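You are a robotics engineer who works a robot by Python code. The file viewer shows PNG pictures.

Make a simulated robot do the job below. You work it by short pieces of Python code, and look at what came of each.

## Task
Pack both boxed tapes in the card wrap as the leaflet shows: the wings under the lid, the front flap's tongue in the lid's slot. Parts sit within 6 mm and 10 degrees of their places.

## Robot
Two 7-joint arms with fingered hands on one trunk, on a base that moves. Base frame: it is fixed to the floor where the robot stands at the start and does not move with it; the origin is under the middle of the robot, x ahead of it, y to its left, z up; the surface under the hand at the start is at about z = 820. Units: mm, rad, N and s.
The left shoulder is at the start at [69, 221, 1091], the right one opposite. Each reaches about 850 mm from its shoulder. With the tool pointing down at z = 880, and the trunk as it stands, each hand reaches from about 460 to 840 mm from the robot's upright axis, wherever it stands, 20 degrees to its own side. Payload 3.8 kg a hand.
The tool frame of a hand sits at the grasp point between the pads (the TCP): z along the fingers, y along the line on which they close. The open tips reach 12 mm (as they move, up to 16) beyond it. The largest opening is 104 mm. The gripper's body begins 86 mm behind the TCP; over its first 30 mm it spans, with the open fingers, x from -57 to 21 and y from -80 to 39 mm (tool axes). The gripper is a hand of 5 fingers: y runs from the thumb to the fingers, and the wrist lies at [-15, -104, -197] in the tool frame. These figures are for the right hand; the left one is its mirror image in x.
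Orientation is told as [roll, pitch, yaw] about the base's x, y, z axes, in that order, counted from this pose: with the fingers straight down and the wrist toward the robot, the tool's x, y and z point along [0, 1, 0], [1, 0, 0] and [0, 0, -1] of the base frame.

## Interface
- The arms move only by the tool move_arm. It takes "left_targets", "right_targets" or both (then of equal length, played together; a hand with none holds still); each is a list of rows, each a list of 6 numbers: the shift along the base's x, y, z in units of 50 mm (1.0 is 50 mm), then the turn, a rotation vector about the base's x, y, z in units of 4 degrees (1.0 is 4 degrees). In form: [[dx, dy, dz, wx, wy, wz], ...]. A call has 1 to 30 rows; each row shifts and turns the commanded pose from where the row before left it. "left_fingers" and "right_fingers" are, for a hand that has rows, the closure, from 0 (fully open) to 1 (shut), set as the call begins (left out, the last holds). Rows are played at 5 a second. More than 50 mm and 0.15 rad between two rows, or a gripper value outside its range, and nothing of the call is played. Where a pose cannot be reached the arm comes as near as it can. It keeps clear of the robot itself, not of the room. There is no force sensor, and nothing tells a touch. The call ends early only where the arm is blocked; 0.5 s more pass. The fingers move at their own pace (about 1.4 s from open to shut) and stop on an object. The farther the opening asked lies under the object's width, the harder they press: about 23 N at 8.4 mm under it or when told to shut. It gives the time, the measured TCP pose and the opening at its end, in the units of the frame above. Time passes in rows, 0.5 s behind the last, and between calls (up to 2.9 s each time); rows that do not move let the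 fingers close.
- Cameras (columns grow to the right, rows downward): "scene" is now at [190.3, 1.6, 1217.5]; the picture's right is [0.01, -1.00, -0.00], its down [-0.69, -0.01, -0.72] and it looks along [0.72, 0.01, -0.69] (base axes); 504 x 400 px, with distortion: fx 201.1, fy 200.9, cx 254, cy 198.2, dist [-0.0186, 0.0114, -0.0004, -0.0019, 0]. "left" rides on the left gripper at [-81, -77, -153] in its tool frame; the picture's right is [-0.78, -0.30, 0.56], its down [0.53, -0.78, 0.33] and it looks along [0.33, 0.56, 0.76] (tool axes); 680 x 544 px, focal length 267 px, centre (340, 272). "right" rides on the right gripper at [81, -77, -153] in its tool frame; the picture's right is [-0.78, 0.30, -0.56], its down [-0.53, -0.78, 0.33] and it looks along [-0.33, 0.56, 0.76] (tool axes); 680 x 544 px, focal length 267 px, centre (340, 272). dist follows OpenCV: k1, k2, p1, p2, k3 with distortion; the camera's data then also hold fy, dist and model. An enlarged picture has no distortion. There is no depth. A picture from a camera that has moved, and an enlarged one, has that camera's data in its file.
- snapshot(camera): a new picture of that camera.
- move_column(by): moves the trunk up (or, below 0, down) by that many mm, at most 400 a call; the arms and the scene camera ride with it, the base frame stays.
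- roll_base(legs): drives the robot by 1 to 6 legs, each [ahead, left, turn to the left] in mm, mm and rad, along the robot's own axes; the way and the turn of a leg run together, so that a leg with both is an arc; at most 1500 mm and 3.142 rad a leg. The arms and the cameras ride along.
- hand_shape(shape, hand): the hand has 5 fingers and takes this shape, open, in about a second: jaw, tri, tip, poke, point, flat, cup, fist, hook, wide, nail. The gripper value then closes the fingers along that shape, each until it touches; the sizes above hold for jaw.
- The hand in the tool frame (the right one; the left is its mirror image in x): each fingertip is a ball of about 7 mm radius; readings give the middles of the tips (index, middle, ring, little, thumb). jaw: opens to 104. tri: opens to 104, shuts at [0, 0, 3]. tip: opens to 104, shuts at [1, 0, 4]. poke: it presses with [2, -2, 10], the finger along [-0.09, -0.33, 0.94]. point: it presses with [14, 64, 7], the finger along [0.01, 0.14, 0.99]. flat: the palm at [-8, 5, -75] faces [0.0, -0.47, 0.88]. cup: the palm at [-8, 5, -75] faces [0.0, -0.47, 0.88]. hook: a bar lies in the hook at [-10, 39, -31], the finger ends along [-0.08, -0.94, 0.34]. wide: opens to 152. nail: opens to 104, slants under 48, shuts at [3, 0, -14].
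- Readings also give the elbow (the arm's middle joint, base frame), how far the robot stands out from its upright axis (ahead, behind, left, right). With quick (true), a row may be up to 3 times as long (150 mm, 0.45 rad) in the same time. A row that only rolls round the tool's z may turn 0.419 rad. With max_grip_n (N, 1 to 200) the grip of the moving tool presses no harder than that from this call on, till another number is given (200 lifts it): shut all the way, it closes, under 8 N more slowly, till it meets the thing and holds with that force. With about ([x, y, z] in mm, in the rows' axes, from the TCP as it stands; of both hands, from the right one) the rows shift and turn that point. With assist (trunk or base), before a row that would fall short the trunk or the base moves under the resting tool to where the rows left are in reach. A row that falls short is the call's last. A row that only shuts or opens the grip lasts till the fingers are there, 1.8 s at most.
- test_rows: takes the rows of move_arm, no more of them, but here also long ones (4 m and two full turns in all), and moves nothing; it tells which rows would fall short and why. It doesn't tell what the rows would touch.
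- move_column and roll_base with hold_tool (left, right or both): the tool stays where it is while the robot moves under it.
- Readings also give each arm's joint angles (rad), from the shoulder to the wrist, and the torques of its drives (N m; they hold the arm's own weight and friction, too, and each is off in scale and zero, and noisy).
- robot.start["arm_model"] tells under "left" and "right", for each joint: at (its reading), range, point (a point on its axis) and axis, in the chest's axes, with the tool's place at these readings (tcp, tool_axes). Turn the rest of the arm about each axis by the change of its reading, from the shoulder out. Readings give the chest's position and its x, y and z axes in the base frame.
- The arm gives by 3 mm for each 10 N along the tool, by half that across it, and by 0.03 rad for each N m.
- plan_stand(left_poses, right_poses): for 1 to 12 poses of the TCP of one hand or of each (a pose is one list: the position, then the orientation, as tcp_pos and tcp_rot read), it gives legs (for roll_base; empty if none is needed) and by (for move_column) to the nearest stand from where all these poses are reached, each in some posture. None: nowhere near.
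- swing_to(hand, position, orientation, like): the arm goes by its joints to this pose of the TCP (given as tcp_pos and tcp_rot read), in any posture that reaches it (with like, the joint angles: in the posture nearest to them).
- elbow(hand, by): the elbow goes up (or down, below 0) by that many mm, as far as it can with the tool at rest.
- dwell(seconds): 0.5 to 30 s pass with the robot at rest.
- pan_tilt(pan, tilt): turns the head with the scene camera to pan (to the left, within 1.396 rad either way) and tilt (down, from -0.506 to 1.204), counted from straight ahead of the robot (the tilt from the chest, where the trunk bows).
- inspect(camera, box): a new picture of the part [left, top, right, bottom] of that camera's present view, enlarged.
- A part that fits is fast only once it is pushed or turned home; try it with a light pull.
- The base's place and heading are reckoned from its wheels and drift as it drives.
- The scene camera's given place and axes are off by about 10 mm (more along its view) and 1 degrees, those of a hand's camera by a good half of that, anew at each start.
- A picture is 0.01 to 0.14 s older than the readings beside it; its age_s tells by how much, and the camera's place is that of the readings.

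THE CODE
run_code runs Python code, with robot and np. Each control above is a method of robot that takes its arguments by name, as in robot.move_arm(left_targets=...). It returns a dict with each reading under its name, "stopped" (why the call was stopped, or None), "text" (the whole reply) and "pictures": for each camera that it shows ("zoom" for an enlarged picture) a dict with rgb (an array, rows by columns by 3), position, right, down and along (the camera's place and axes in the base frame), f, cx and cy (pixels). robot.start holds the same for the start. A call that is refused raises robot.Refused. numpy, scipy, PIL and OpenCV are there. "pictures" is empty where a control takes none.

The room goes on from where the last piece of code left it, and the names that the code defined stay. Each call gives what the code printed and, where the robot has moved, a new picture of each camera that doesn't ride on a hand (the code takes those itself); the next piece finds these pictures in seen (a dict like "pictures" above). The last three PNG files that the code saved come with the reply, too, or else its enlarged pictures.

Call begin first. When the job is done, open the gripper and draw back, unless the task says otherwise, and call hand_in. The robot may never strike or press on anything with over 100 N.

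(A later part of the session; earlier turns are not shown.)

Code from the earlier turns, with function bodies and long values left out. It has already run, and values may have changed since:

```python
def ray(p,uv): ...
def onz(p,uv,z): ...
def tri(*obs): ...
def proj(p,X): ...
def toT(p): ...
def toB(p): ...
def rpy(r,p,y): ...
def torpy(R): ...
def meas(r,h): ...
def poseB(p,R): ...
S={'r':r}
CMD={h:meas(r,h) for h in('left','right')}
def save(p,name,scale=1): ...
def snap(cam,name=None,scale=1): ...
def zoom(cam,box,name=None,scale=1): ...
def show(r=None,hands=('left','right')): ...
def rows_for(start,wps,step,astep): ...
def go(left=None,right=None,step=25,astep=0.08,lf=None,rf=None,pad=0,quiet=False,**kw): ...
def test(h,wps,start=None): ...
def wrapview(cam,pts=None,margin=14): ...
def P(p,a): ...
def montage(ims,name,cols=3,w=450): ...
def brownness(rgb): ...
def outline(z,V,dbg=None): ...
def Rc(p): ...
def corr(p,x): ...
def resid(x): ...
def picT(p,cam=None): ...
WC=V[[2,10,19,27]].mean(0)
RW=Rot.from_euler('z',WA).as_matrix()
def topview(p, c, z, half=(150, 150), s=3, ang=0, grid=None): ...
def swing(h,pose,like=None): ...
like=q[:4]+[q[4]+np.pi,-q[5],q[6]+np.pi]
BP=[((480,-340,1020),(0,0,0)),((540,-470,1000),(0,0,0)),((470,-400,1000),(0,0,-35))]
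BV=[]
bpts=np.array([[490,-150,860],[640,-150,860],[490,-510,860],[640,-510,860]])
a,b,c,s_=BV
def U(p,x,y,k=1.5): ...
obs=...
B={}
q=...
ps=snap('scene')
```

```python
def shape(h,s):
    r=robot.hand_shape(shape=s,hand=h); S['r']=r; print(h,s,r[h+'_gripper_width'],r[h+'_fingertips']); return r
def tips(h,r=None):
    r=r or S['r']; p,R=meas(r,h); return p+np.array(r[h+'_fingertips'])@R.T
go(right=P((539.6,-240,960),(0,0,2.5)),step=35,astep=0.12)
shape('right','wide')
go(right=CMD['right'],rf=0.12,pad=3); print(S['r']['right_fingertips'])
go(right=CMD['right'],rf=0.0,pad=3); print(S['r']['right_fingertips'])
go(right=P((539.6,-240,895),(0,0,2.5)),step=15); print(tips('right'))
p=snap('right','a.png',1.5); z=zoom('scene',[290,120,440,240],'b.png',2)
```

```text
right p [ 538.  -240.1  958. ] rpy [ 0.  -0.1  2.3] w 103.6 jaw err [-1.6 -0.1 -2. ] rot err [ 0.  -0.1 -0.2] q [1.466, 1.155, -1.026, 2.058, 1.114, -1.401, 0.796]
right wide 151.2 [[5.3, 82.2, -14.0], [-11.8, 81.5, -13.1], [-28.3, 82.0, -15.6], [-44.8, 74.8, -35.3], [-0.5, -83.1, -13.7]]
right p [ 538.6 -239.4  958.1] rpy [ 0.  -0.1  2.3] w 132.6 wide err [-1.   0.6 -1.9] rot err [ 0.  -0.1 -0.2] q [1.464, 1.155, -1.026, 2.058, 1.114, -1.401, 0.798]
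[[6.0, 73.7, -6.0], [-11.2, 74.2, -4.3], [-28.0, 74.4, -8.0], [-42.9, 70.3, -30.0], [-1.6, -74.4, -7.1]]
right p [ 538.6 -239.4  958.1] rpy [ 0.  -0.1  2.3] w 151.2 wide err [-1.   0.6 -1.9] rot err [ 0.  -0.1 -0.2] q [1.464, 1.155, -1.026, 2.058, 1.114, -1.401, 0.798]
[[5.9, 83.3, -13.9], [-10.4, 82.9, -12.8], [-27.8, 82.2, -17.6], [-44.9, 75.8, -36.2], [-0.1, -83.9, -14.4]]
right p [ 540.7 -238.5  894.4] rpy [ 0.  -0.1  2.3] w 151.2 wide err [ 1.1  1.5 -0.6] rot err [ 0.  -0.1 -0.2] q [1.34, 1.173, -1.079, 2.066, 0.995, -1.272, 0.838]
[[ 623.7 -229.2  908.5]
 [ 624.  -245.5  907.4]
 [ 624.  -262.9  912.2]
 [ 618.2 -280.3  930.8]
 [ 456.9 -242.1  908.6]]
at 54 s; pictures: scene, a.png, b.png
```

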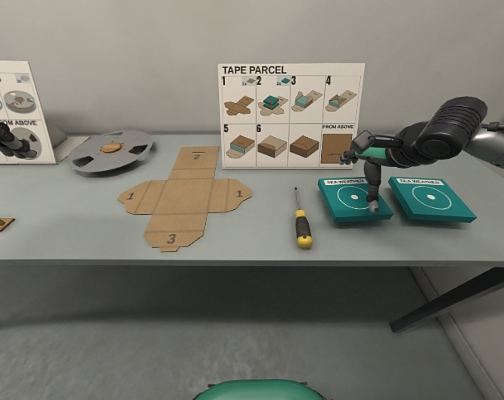

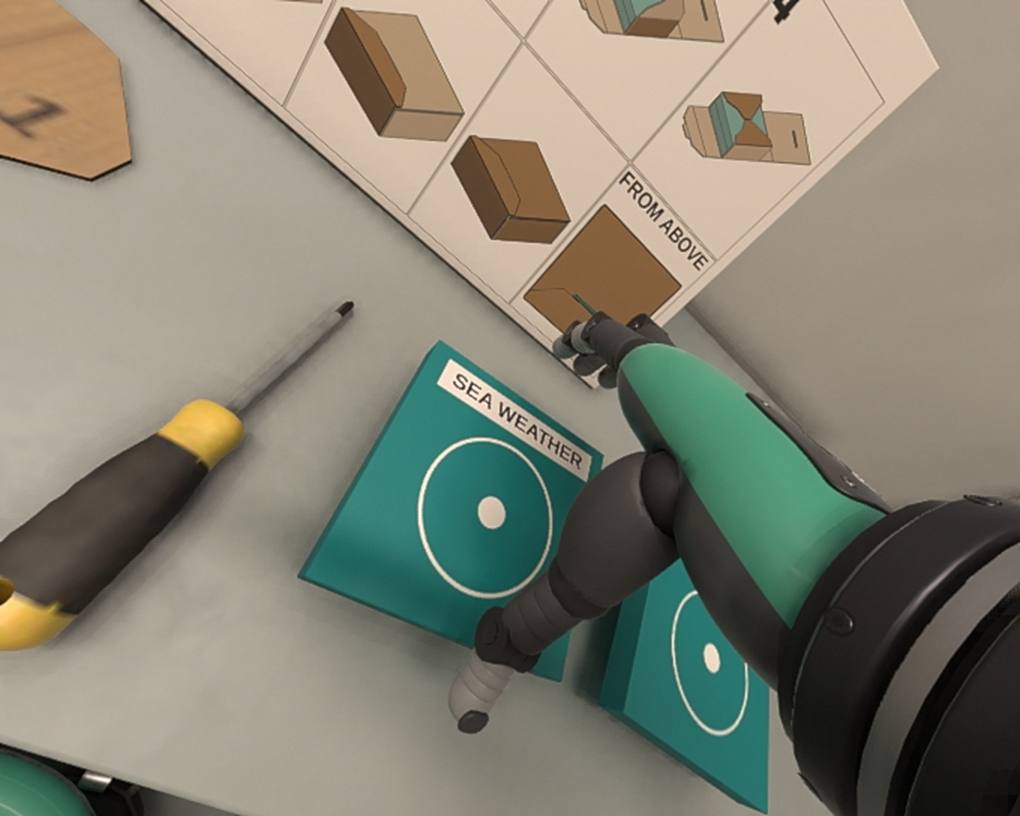

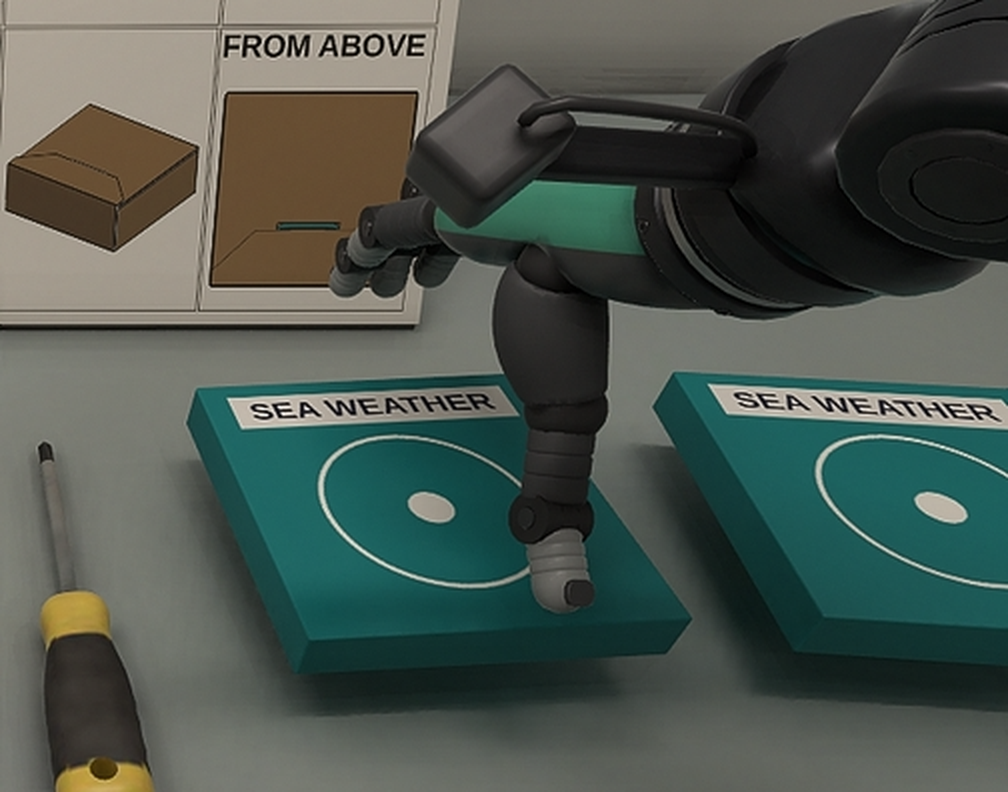

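```python
go(right=P((539,-240.5,858.5),(0,0,2.6)),step=10); print(tips('right'))
go(right=CMD['right'],rf=0.3,pad=5,max_grip_n=15); print(tips('right'),S['r']['right_fingertips'])
p=snap('right','a.png',1.5); z=zoom('scene',[290,140,420,240],'b.png',2)
```

```text
right p [ 539.  -239.6  857.7] rpy [-0.1  0.1  2.8] w 151.2 wide err [ 0.   0.9 -0.8] rot err [-0.1  0.1  0.2] q [1.267, 1.18, -1.112, 2.065, 0.923, -1.194, 0.857]
[[ 622.  -229.6  871.5]
 [ 622.4 -245.9  870.4]
 [ 622.5 -263.3  875.2]
 [ 617.  -280.7  893.9]
 [ 455.3 -243.8  872.2]]
right p [ 538.8 -239.3  859.7] rpy [ 0.1 -0.2  2.8] w 130.4 wide err [-0.2  1.2  1.2] rot err [ 0.1 -0.2  0.2] q [1.271, 1.182, -1.108, 2.066, 0.927, -1.196, 0.857]
[[ 610.7 -230.   866.2]
 [ 612.8 -246.5  865.6]
 [ 613.1 -263.3  868.4]
 [ 600.4 -279.2  881.1]
 [ 465.8 -242.3  864.8]] [[5.9, 72.3, -6.2], [-10.7, 73.6, -5.6], [-27.5, 73.1, -8.5], [-42.7, 59.7, -21.2], [0.5, -73.0, -5.4]]
at 57 s; pictures: scene, a.png, b.png
```

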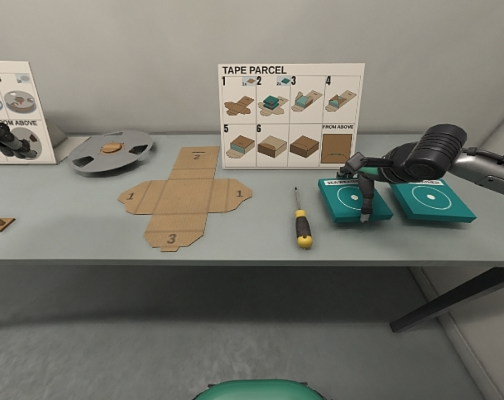

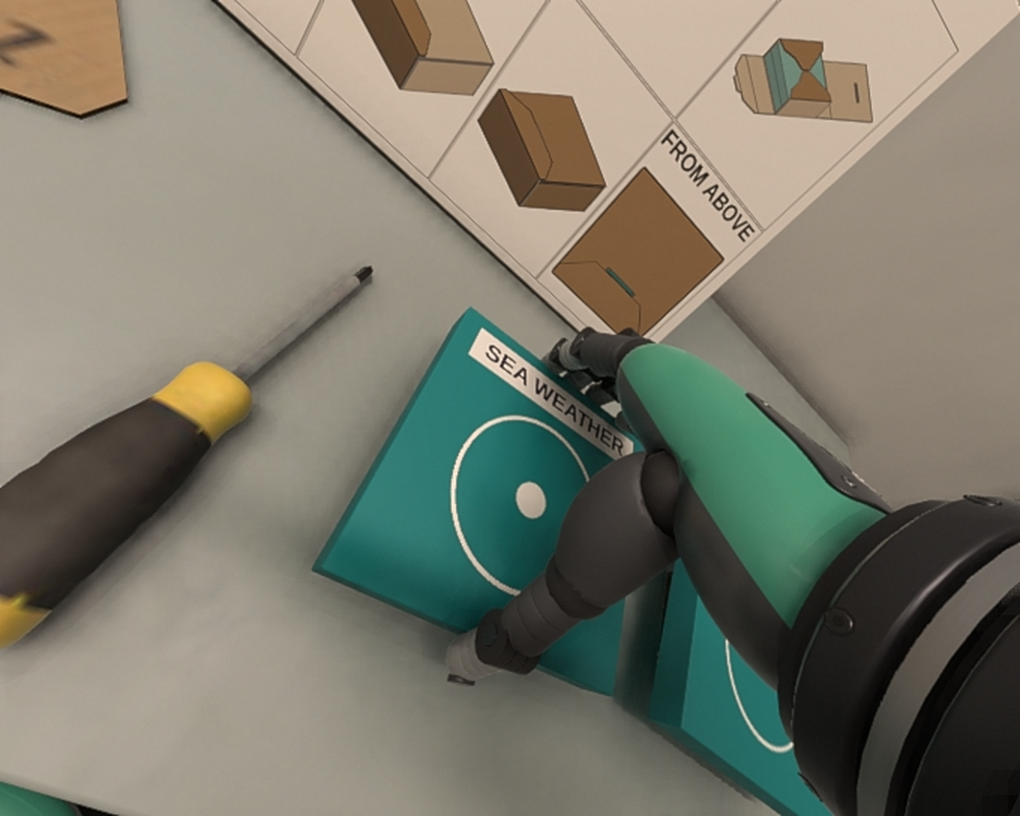

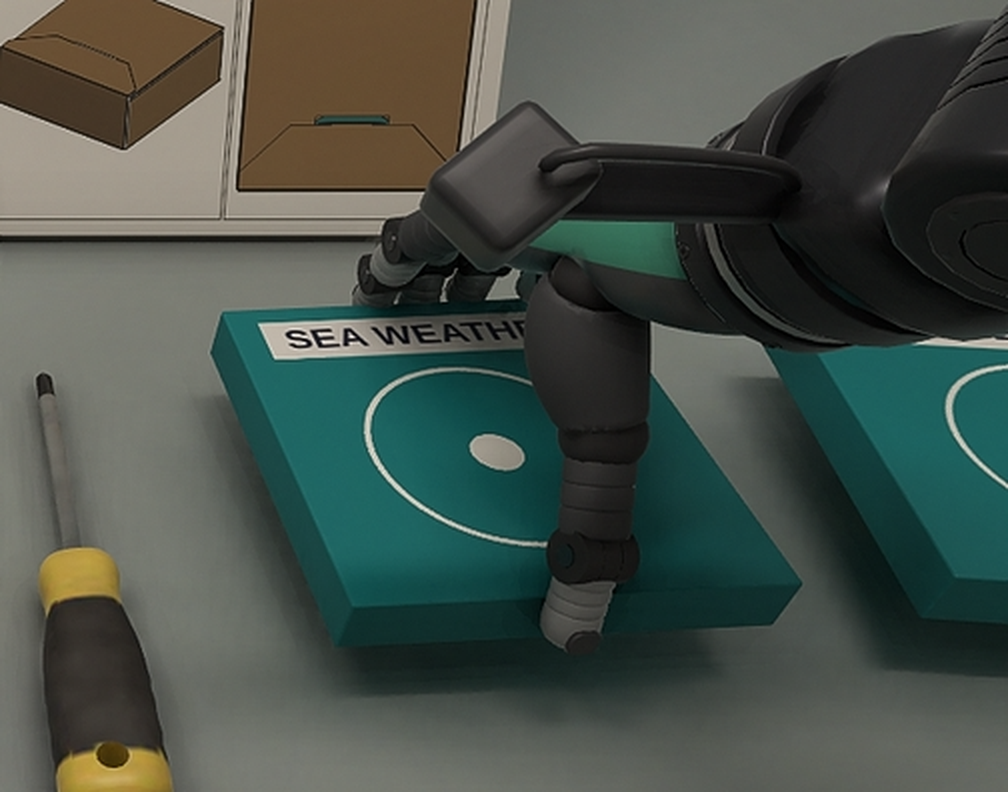

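```python
go(right=P((539,-240.5,875),(0,0,2.6)),step=5,pad=2); print(S['r']['right_fingertips'])
p=snap('right','a.png',1.5); z=zoom('scene',[290,130,420,230],'b.png',2)
```

```text
right p [ 540.1 -240.1  876. ] rpy [-0.1  0.   2.8] w 130.3 wide err [1.1 0.4 1. ] rot err [-0.1 -0.   0.2] q [1.293, 1.178, -1.087, 2.066, 0.958, -1.229, 0.841]
[[5.9, 72.3, -6.2], [-10.9, 72.9, -4.4], [-27.7, 73.1, -7.3], [-41.6, 60.7, -21.9], [0.4, -74.0, -5.4]]
at 58 s; pictures: scene, a.png, b.png
```

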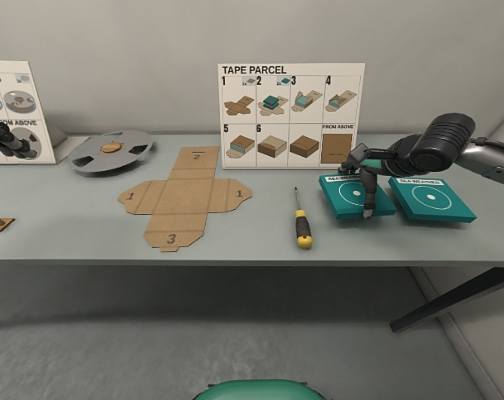

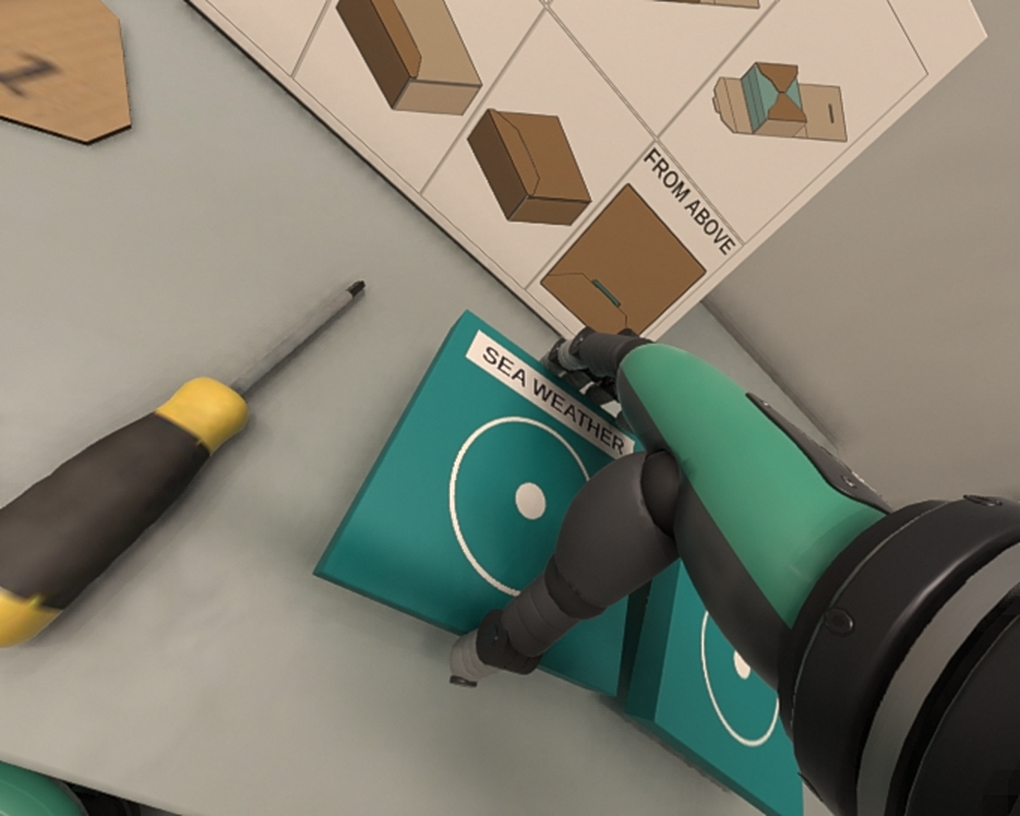

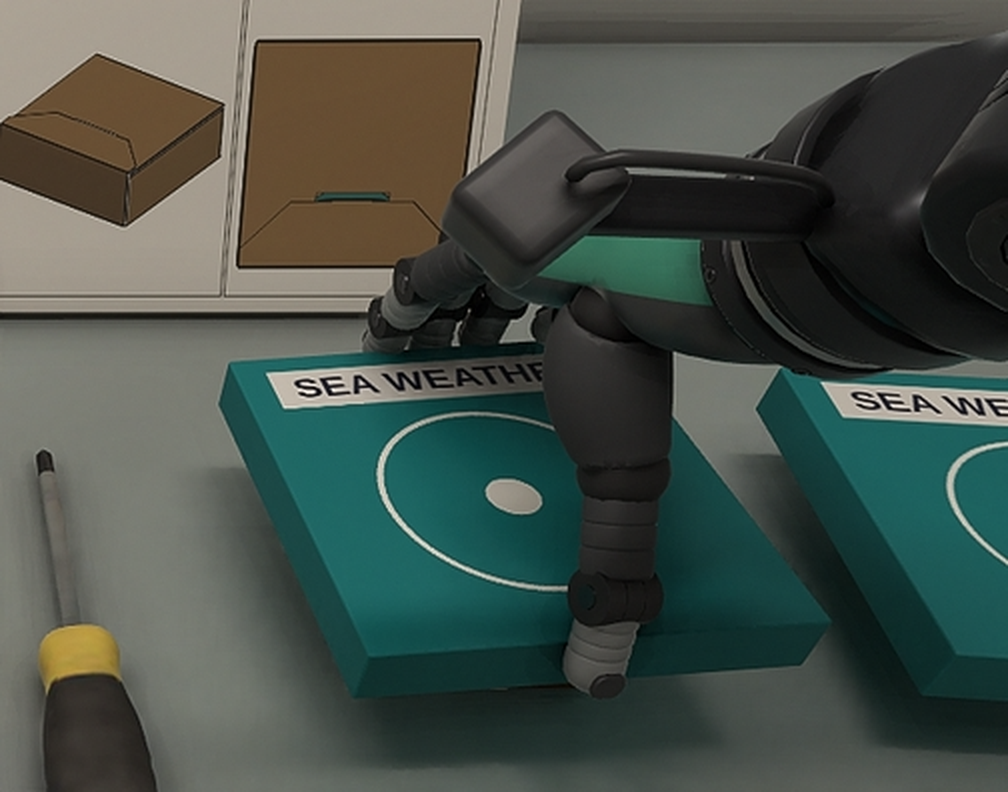

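```python
wp=[P((539,-240.5,925),(0,0,2.6)),P((560,120,925),(0,0,0.6)),P((599.5,199.5,900),(0,0,0.6)),P((599.5,199.5,850),(0,0,0.6))]
print(test('right',wp))
go(right=wp[:3],step=20); go(right=wp[3],step=10,pad=1)
def zoomat(cam,pts,name=None,scale=1,margin=8):
    z=wrapview(cam,np.array(pts,float),margin)
    if name: save(z,name,scale)
    return z
def Wp(a,b,z=0): return WC+RW@np.array([a,b,z],float)
core=[Wp(a,b,c) for a in(-85,85) for b in(-85,85) for c in(0,50)]
zl=zoomat('left',core,'a.png',1.5); zs=zoomat('scene',core,'b.png',2); zr=zoomat('right',core,'c.png',1.5)
```

```text
every row is in reach
right fingertips at the last pose, as now bent (base frame): [[798.0, 413.0, 856.0], [795.0, 397.0, 854.0], [791.0, 381.0, 858.0], [775.0, 369.0, 872.0], [654.0, 441.0, 856.0]]
right p [599.9 198.1 900. ] rpy [-0.3  0.   0.7] w 129.0 wide err [ 0.4 -1.4 -0. ] rot err [-0.3 -0.   0.1] q [1.733, -0.305, -1.478, 0.864, 0.874, -1.37, 1.194]
right p [598.9 198.1 850.4] rpy [-0.2 -0.1  0.7] w 129.0 wide err [-0.6 -1.4  0.4] rot err [-0.2 -0.1  0.1] q [1.669, -0.305, -1.553, 0.86, 0.846, -1.302, 1.246]
at 66 s; pictures: scene, a.png, b.png, c.png
```

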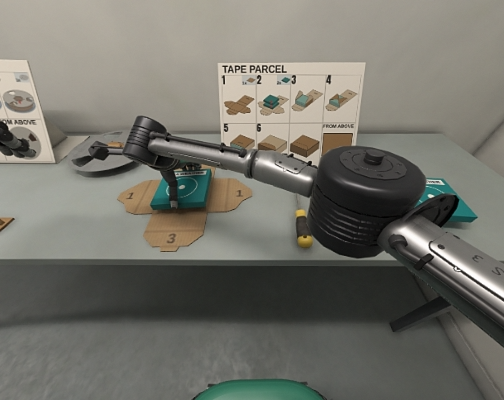

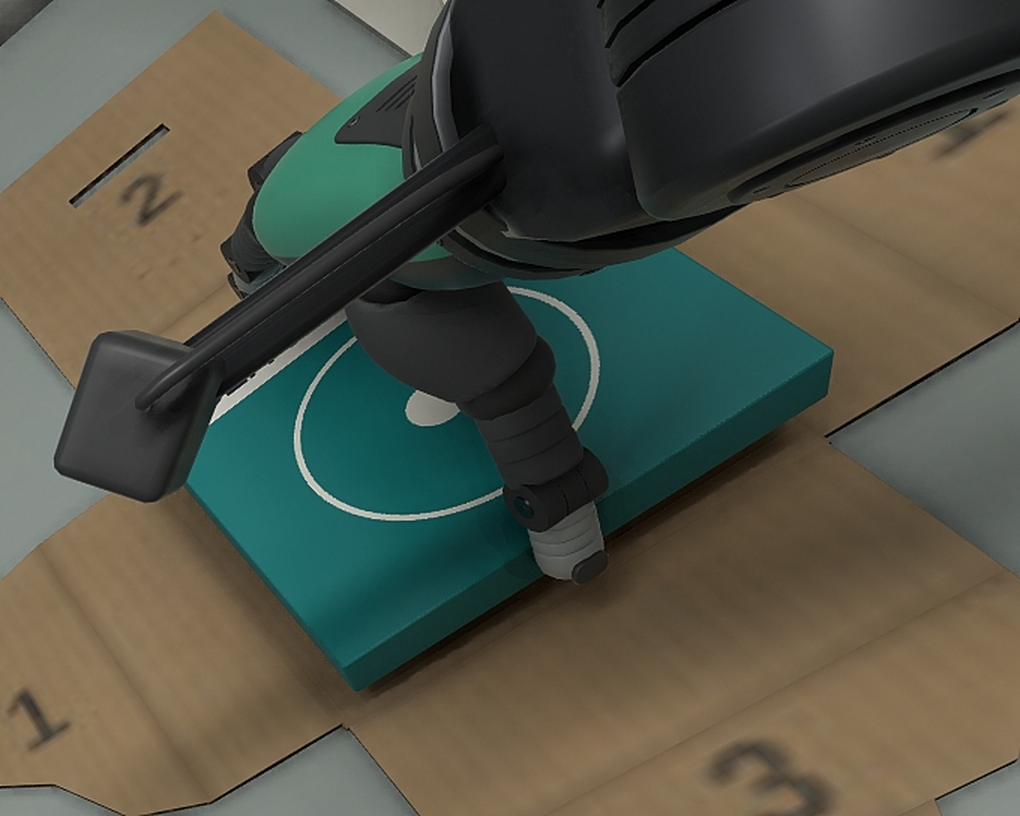

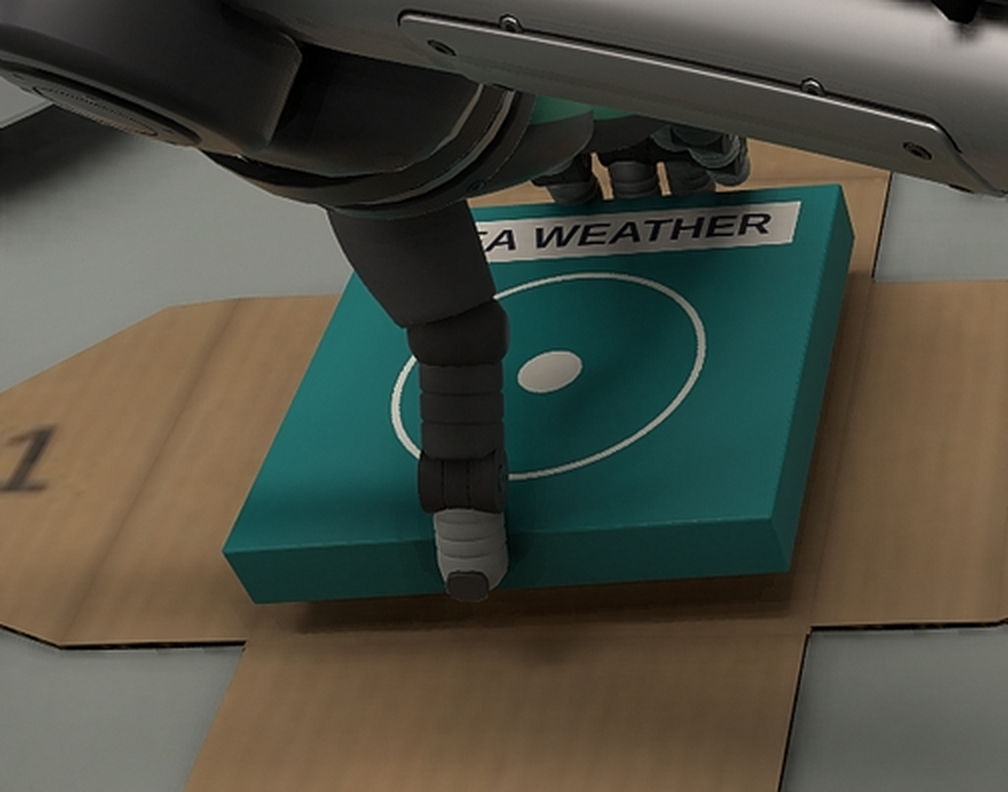

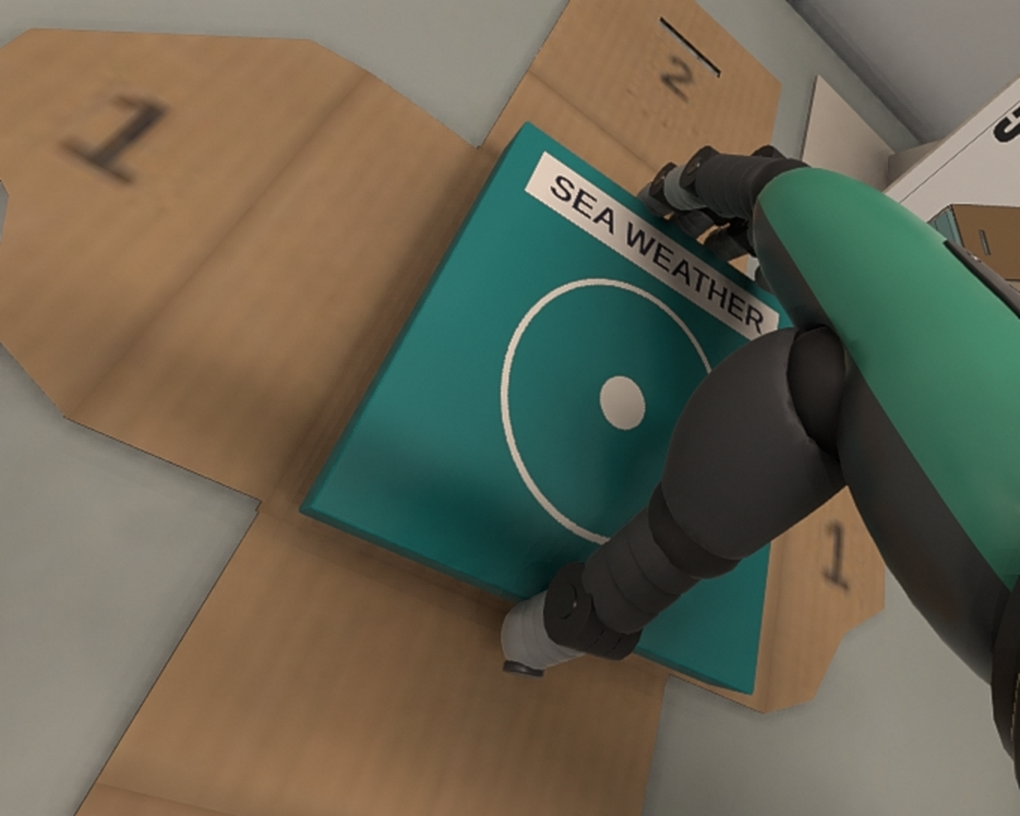

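```python
def L(X): return (np.array(X)-WC)@RW
obs={'wNL':[U(zl,343,725),U(zs,245,643,2),U(zr,261,503)],
'wNR':[U(zl,827,436),U(zs,810,627,2)],
'NL':[U(zl,342,667),U(zs,223,551,2),U(zr,302,507)],
'NR':[U(zl,833,351),U(zs,771,518,2),U(zr,753,693)],
'NLb':[U(zl,357,692),U(zs,256,603,2)],
'NRb':[U(zl,828,394),U(zs,790,571,2)],
'dot':[U(zs,550,371,2),U(zr,623,402)]}
for k,o in obs.items():
    X,e=tri(*o);print(k,L(X),e)
print(L(onz(*U(zr,526,123),862)),L(onz(*U(zs,838,185,2),864)))
```

```text
wNL [-68.8  71.9  -1.6] [0.6 0.3 0.5]
wNR [-69.4 -71.6  -0.1] [0.2 0.2]
NL [-68.1  66.1  31.2] [0.8 1.  1.6]
NR [-67.7 -68.7  38.1] [0.3 0.2 0.1]
NLb [-68.6  63.9  13.2] [0.4 0.4]
NRb [-68.2 -69.9  19.6] [0.3 0.3]
dot [-8.7 -1.3 34.9] [0.2 0.2]
[57.3 67.1 38.7] [ 61.8 -68.7  40.7]
at 66 s; pictures: none, as the robot has not moved
```

```python
go(right=P((599.8,201.5,838),(2.6,0,0.6)),step=5,pad=1)
zl=zoomat('left',core,'a.png',1.5); zs=zoomat('scene',core,'b.png',2); zr=zoomat('right',core,'c.png',1.5)
```

```text
right p [600.3 200.4 838.5] rpy [2.7 0.1 0.7] w 129.0 wide err [ 0.5 -1.1  0.5] rot err [0.1 0.1 0.1] q [1.635, -0.276, -1.55, 0.89, 0.829, -1.255, 1.278]
at 67 s; pictures: scene, a.png, b.png, c.png
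```

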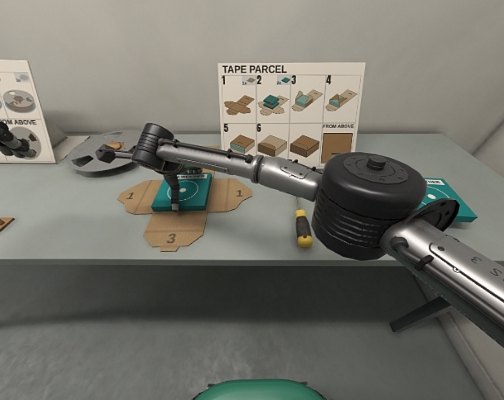

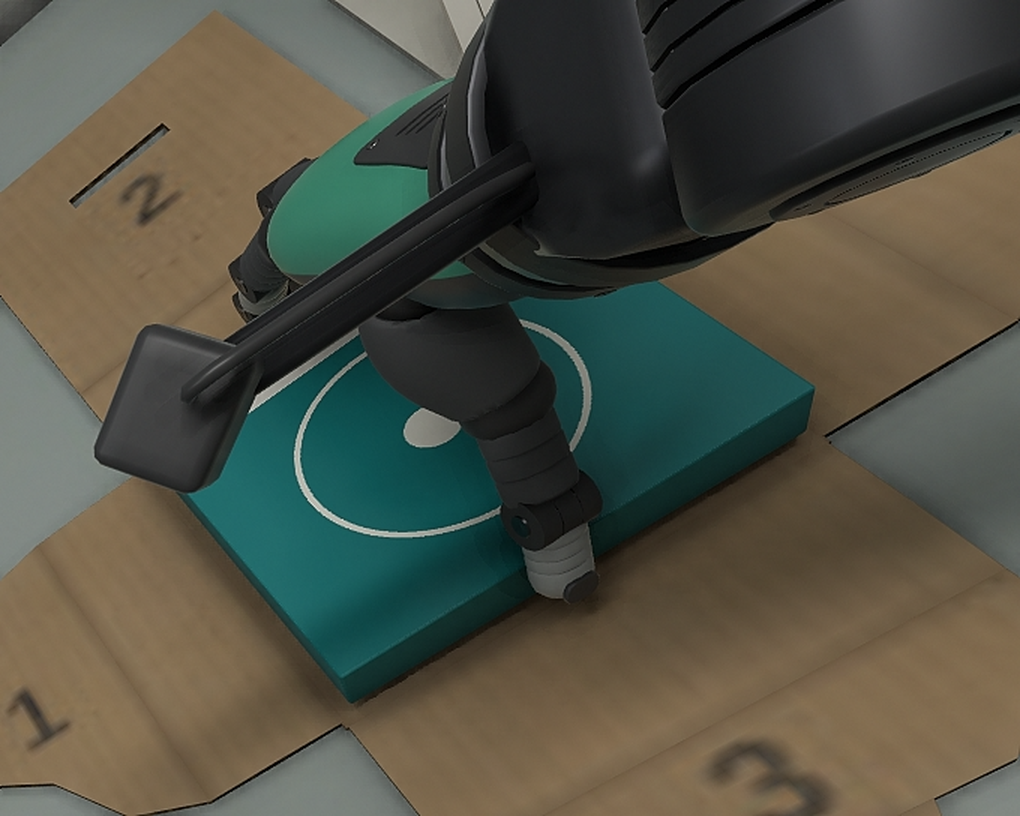

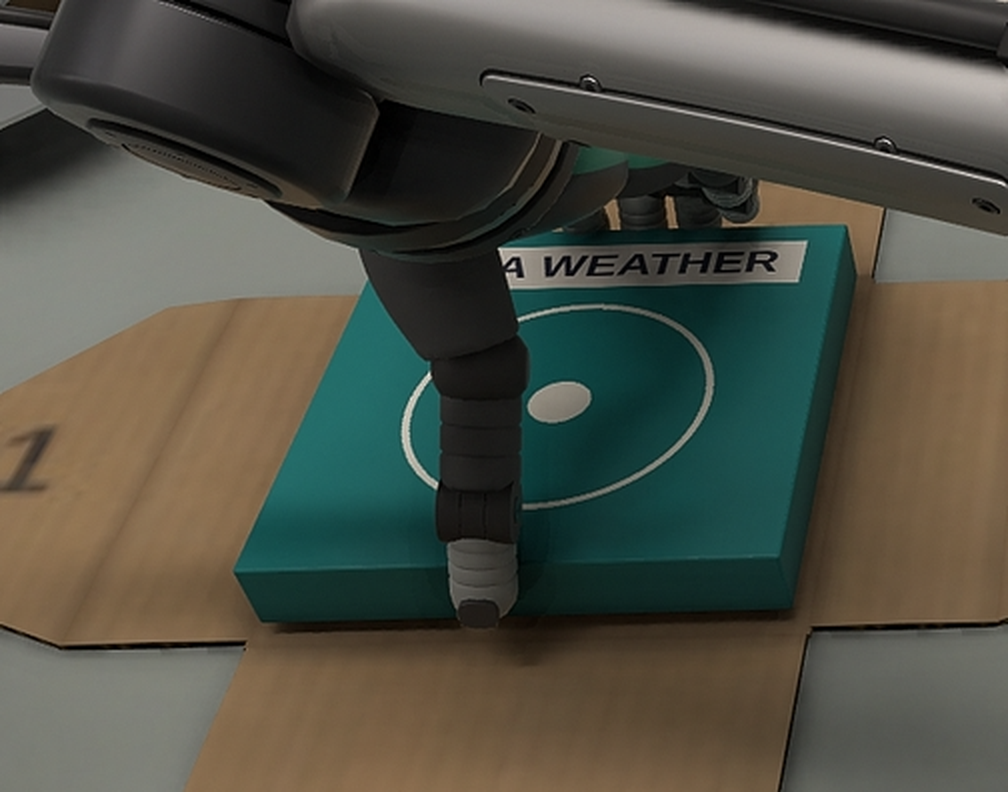

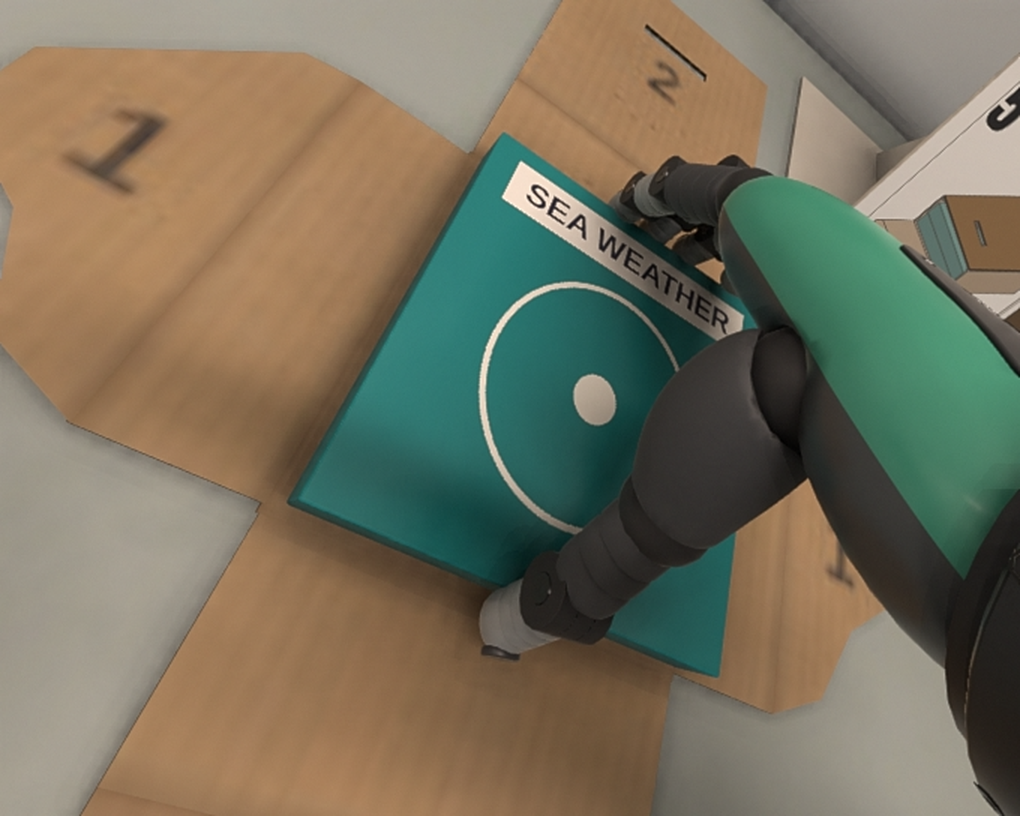

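```python
obs={'wNL':[U(zl,343,725),U(zs,245,643,2),U(zr,261,502)],
'NL':[U(zl,338,678),U(zs,235,571,2),U(zr,290,500)],
'NR':[U(zl,814,388),U(zs,779,556,2),U(zr,719,677)],
'NLb':[U(zl,352,703),U(zs,264,622,2)],
'NRb':[U(zl,806,429),U(zs,792,608,2)],
'dot':[U(zs,559,402,2),U(zr,595,400)]}
for k,o in obs.items():
    X,e=tri(*o);print(k,L(X),e)
print(L(onz(*U(zr,503,133),WC[2]+22.5)),L(onz(*U(zs,847,225,2),WC[2]+23.5)), L(onz(*U(zr,470,151),WC[2])),L(onz(*U(zs,873,281,2),WC[2])))
```

```text
wNL [-69.6  72.1  -1. ] [0.5 0.8 1.2]
NL [-67.5  67.5  23.1] [0.8 1.9 2.5]
NR [-67.  -67.1  22.9] [0.3 1.1 1.4]
NLb [-66.7  65.9   3.8] [0.3 0.3]
NRb [-66.7 -67.5   4.4] [0.1 0.1]
dot [-8.5  0.1 22.5] [1.2 1.2]
[63.5 68.  22.5] [ 65.5 -68.1  23.5] [66.8 73.3  0. ] [ 68.3 -71.8   0. ]
at 67 s; pictures: none, as the robot has not moved
```

```python
go(right=P((600.2,201.7,832.8),(2.6,0,0.6)),step=3,pad=1)
go(right=CMD['right'],rf=0.0,pad=5)
go(right=P((600,201.7,900),(0,0,0.6)),step=10)
go(right=[P((560,120,950),(0,0,0)),P((520,0,1000),(0,0,10))],step=25)
zl=zoomat('left',core,'a.png',1.5); zs=zoomat('scene',core,'b.png',2); zr=zoomat('right',core,'c.png',1.5)
```

```text
right p [601.3 202.1 833.9] rpy [ 2.6 -0.2  0.7] w 129.1 wide err [1.1 0.4 1.1] rot err [ 0.  -0.2  0.1] q [1.628, -0.281, -1.555, 0.881, 0.819, -1.246, 1.281]
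right p [601.4 200.5 831.8] rpy [ 2.8 -0.1  0.7] w 152.2 wide err [ 1.2 -1.2 -1. ] rot err [ 0.2 -0.1  0.1] q [1.625, -0.283, -1.555, 0.876, 0.822, -1.244, 1.278]
right p [602.  200.3 900.8] rpy [-0.1  0.2  0.6] w 152.2 wide err [ 2.  -1.4  0.8] rot err [-0.1  0.2 -0. ] q [1.733, -0.319, -1.466, 0.841, 0.867, -1.368, 1.187]
right p [519.5  -1.4 998.9] rpy [ 0.2 -0.2 10.1] w 152.2 wide err [-0.5 -1.4 -1.1] rot err [ 0.2 -0.1  0.1] q [1.852, 0.518, -1.346, 1.892, 1.115, -1.548, 1.157]
at 74 s; pictures: scene, a.png, b.png, c.png
```

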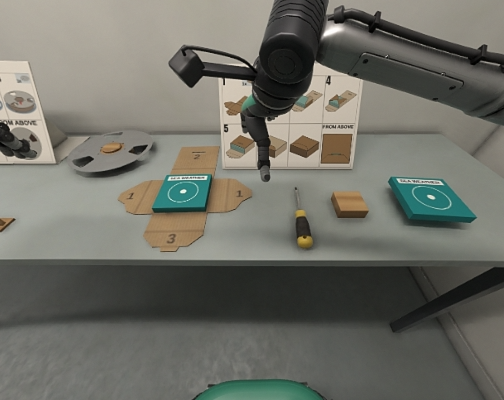

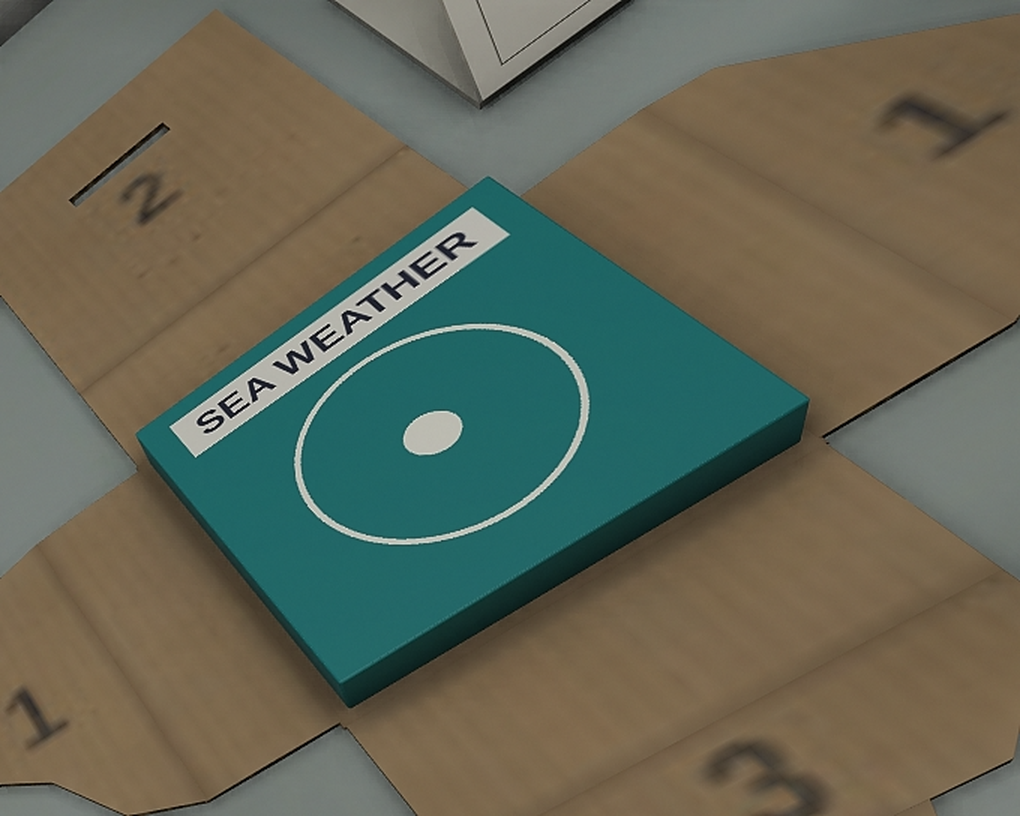

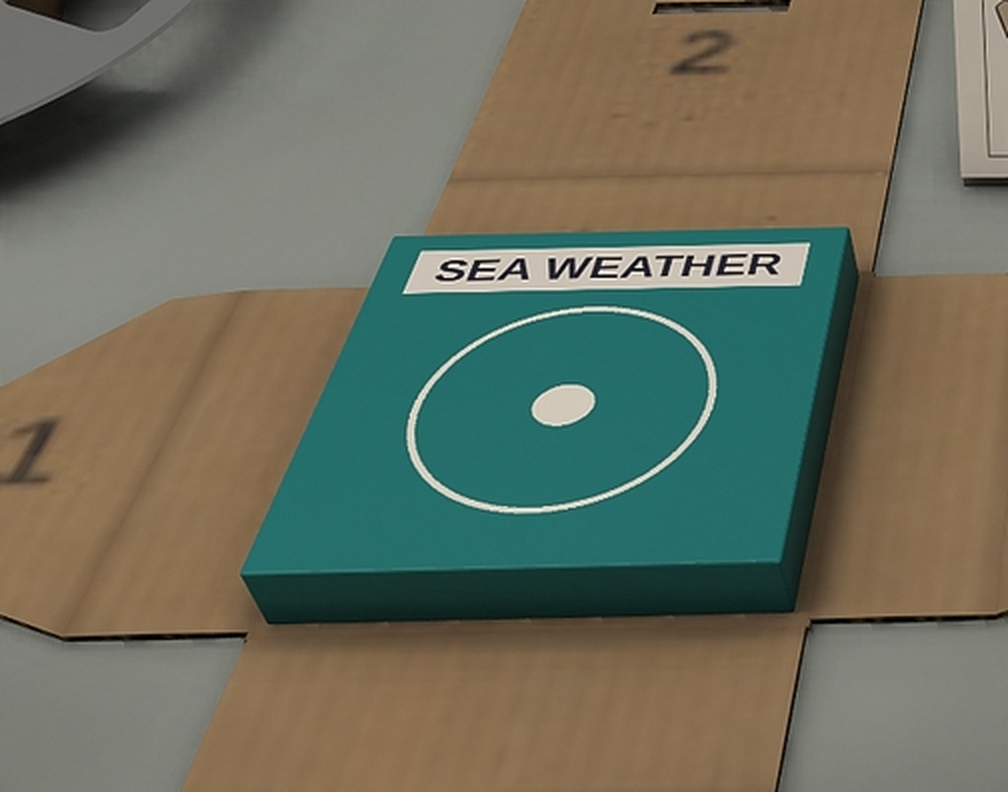

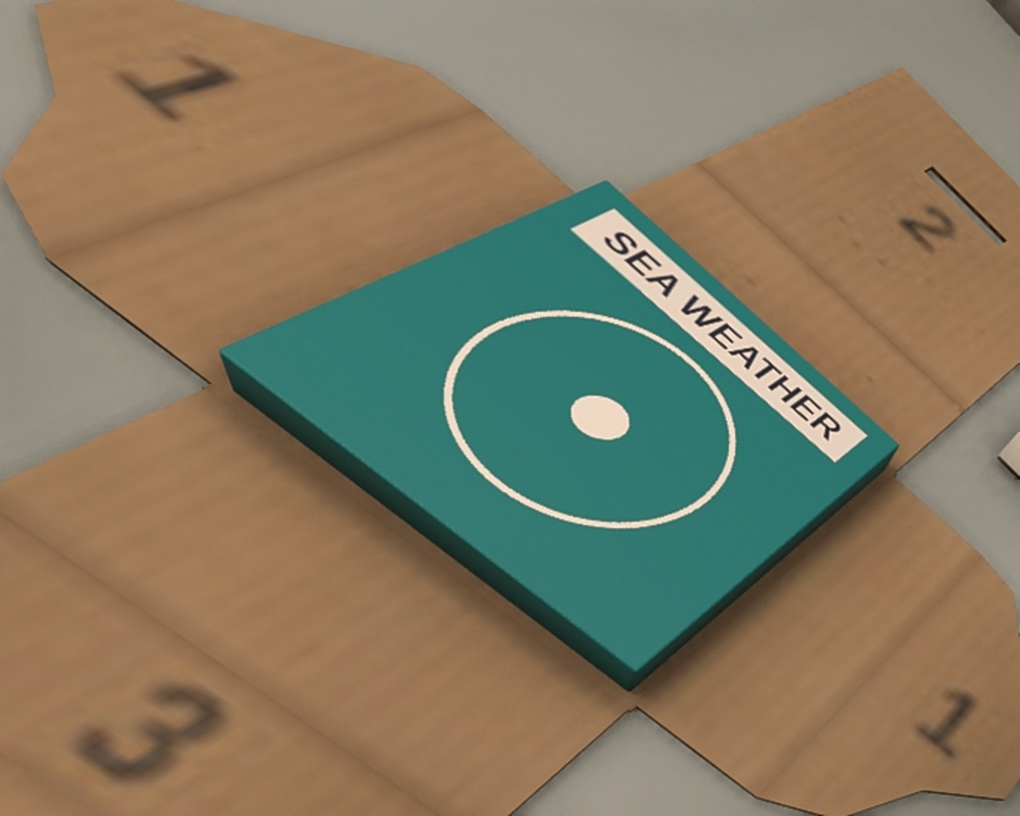

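```python
obs={'wNL':[U(zl,340,724),U(zs,246,633,2),U(zr,210,384)],
'wNR':[U(zl,823,436),U(zs,809,620,2),U(zr,637,707)],
'NL':[U(zl,338,684),U(zs,241,575,2),U(zr,220,351)],
'NR':[U(zl,809,400),U(zs,780,561,2),U(zr,635,671)],
'FL':[U(zl,136,435),U(zs,393,237,2),U(zr,607,180)],
'FR':[U(zl,489,176),U(zs,850,227,2),U(zr,899,446)],
'NLb':[U(zl,351,709),U(zs,270,624,2),U(zr,233,389)],
'NRb':[U(zl,801,441),U(zs,794,611,2),U(zr,630,692)],
'dot':[U(zl,433,433),U(zs,563,405,2),U(zr,600,417)]}
for k,o in obs.items():
    X,e=tri(*o);print(k,L(X),e)
wp=[P((520,-250,980),(0,0,0)),P((534.4,-428,950),(0,0,-6.6)),P((534.4,-428,895),(0,0,-6.6))]
print(test('right',wp))
go(right=wp[:2],step=30); go(right=wp[2],step=15); print(tips('right'))
p=snap('right','a.png',1.5); z=zoom('scene',[370,130,500,240],'b.png',2)
```

```text
wNL [-68.4  71.9  -1.5] [0.4 0.9 1. ]
wNR [-68.7 -71.4  -1. ] [0.4 0.7 1. ]
NL [-65.5  67.3  17.4] [0.3 0.7 0.9]
NR [-66.6 -66.7  18.6] [0.4 0.6 0.7]
FL [68.  66.7 17.7] [0.5 1.1 1. ]
FR [ 67.  -67.6  18.2] [0.5 0.9 1. ]
NLb [-66.1  66.7  -0.6] [0.4 0.5 0.4]
NRb [-66.6 -67.   -0.2] [0.4 0.6 0.7]
dot [-7.8 -0.2 19.1] [0.3 0.6 0.7]
every row is in reach
right fingertips at the last pose, as now bent (base frame): [[592.0, -194.0, 910.0], [586.0, -210.0, 909.0], [581.0, -226.0, 912.0], [569.0, -241.0, 933.0], [434.0, -140.0, 911.0]]
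right p [ 536.6 -430.   949.7] rpy [-0.   0.3 -6.4] w 152.2 wide err [ 2.2 -2.  -0.3] rot err [0.  0.3 0.2] q [1.564, 1.503, -1.192, 1.841, 1.314, -1.159, 0.485]
right p [ 536.8 -428.7  896.5] rpy [-0.1  0.2 -6.4] w 152.2 wide err [ 2.4 -0.7  1.5] rot err [-0.1  0.2  0.2] q [1.468, 1.518, -1.248, 1.861, 1.246, -1.019, 0.538]
[[ 620.7 -432.2  911.7]
 [ 618.2 -449.3  910.6]
 [ 616.7 -465.5  913.7]
 [ 608.9 -482.7  934.4]
 [ 452.8 -418.3  913.3]]
at 80 s; pictures: scene, a.png, b.png
```

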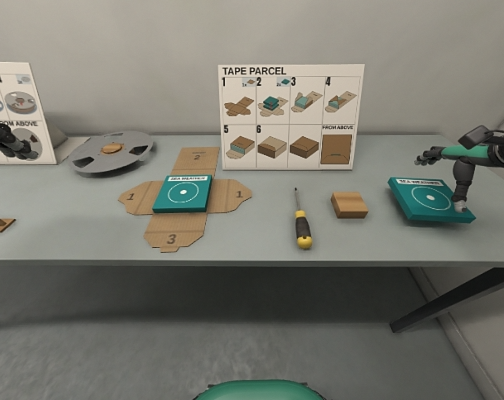

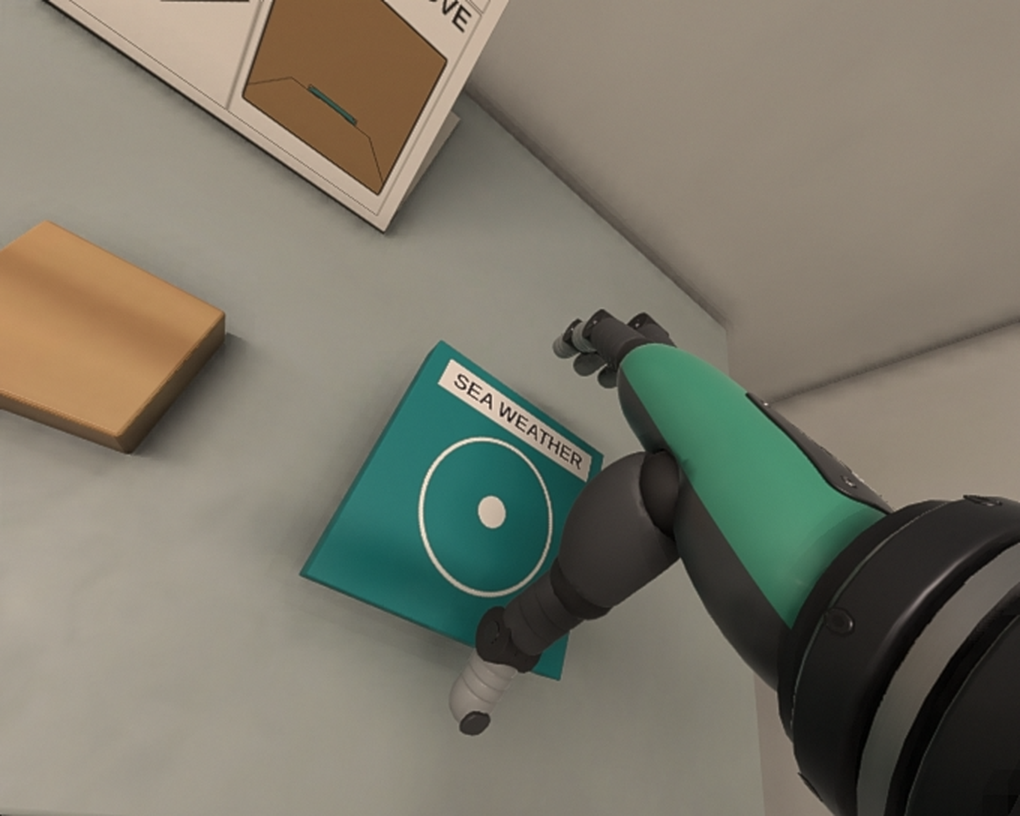

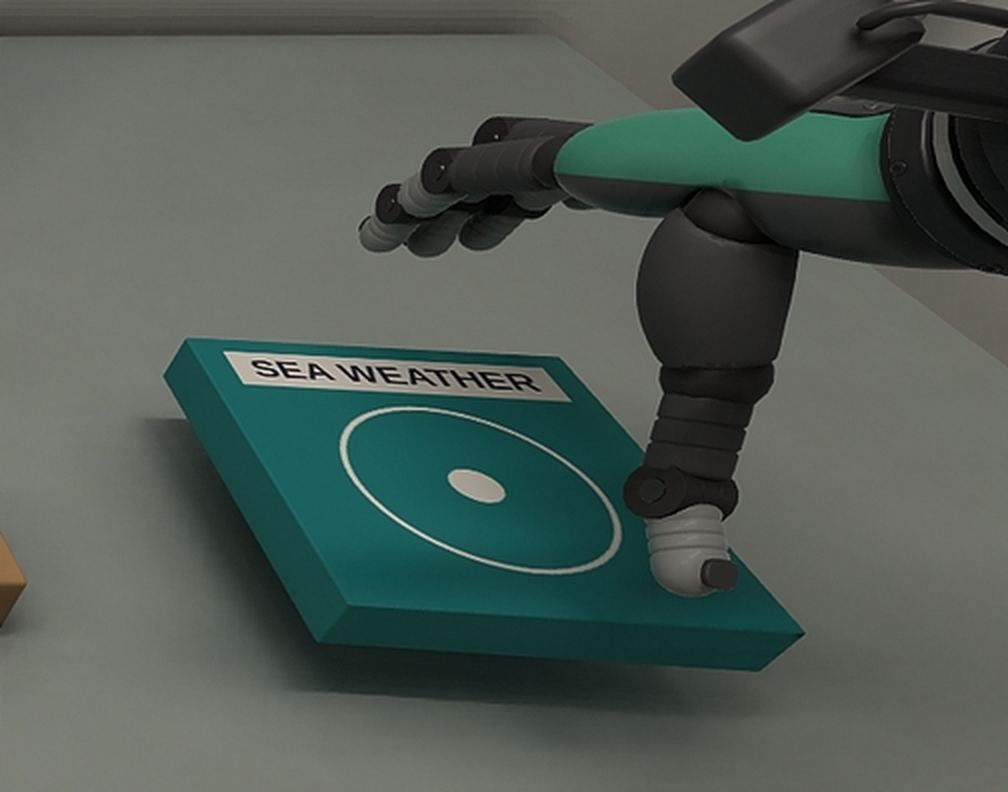

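```python
go(right=P((534.2,-426,859),(0,0,-6.6)),step=10)
go(right=CMD['right'],rf=0.3,pad=5,max_grip_n=15); print(tips('right'),S['r']['right_fingertips'])
go(right=P((534.2,-426,880),(0,0,-6.6)),step=5,pad=2); print(S['r']['right_fingertips'])
p=snap('right','a.png',1.5); z=zoom('scene',[370,130,500,240],'b.png',2)
```

```text
right p [ 537.  -427.7  858.1] rpy [-0.1  0.2 -6.4] w 152.2 wide err [ 2.8 -1.7 -0.9] rot err [-0.1  0.2  0.2] q [1.401, 1.511, -1.285, 1.855, 1.189, -0.929, 0.578]
right p [ 537.2 -426.6  860.3] rpy [ 0.2  0.2 -6.6] w 131.7 wide err [ 3.  -0.6  1.3] rot err [ 0.2  0.2 -0. ] q [1.403, 1.511, -1.283, 1.857, 1.192, -0.93, 0.579]
[[ 610.  -428.5  867. ]
 [ 607.7 -446.8  865.8]
 [ 606.6 -461.7  868. ]
 [ 596.8 -477.5  885. ]
 [ 464.5 -418.   867.6]] [[6.5, 72.6, -6.9], [-11.9, 72.4, -5.8], [-26.8, 73.0, -8.0], [-43.6, 65.1, -25.0], [0.1, -73.2, -7.1]]
right p [ 536.1 -427.8  881.3] rpy [ 0.  -0.2 -6.5] w 132.0 wide err [ 1.9 -1.8  1.3] rot err [-0.  -0.2  0.1] q [1.426, 1.52, -1.251, 1.868, 1.218, -0.976, 0.56]
[[6.5, 72.6, -6.9], [-11.9, 72.4, -5.8], [-26.8, 73.0, -8.0], [-43.6, 65.1, -25.0], [0.4, -73.4, -7.1]]
at 85 s; pictures: scene, a.png, b.png
```

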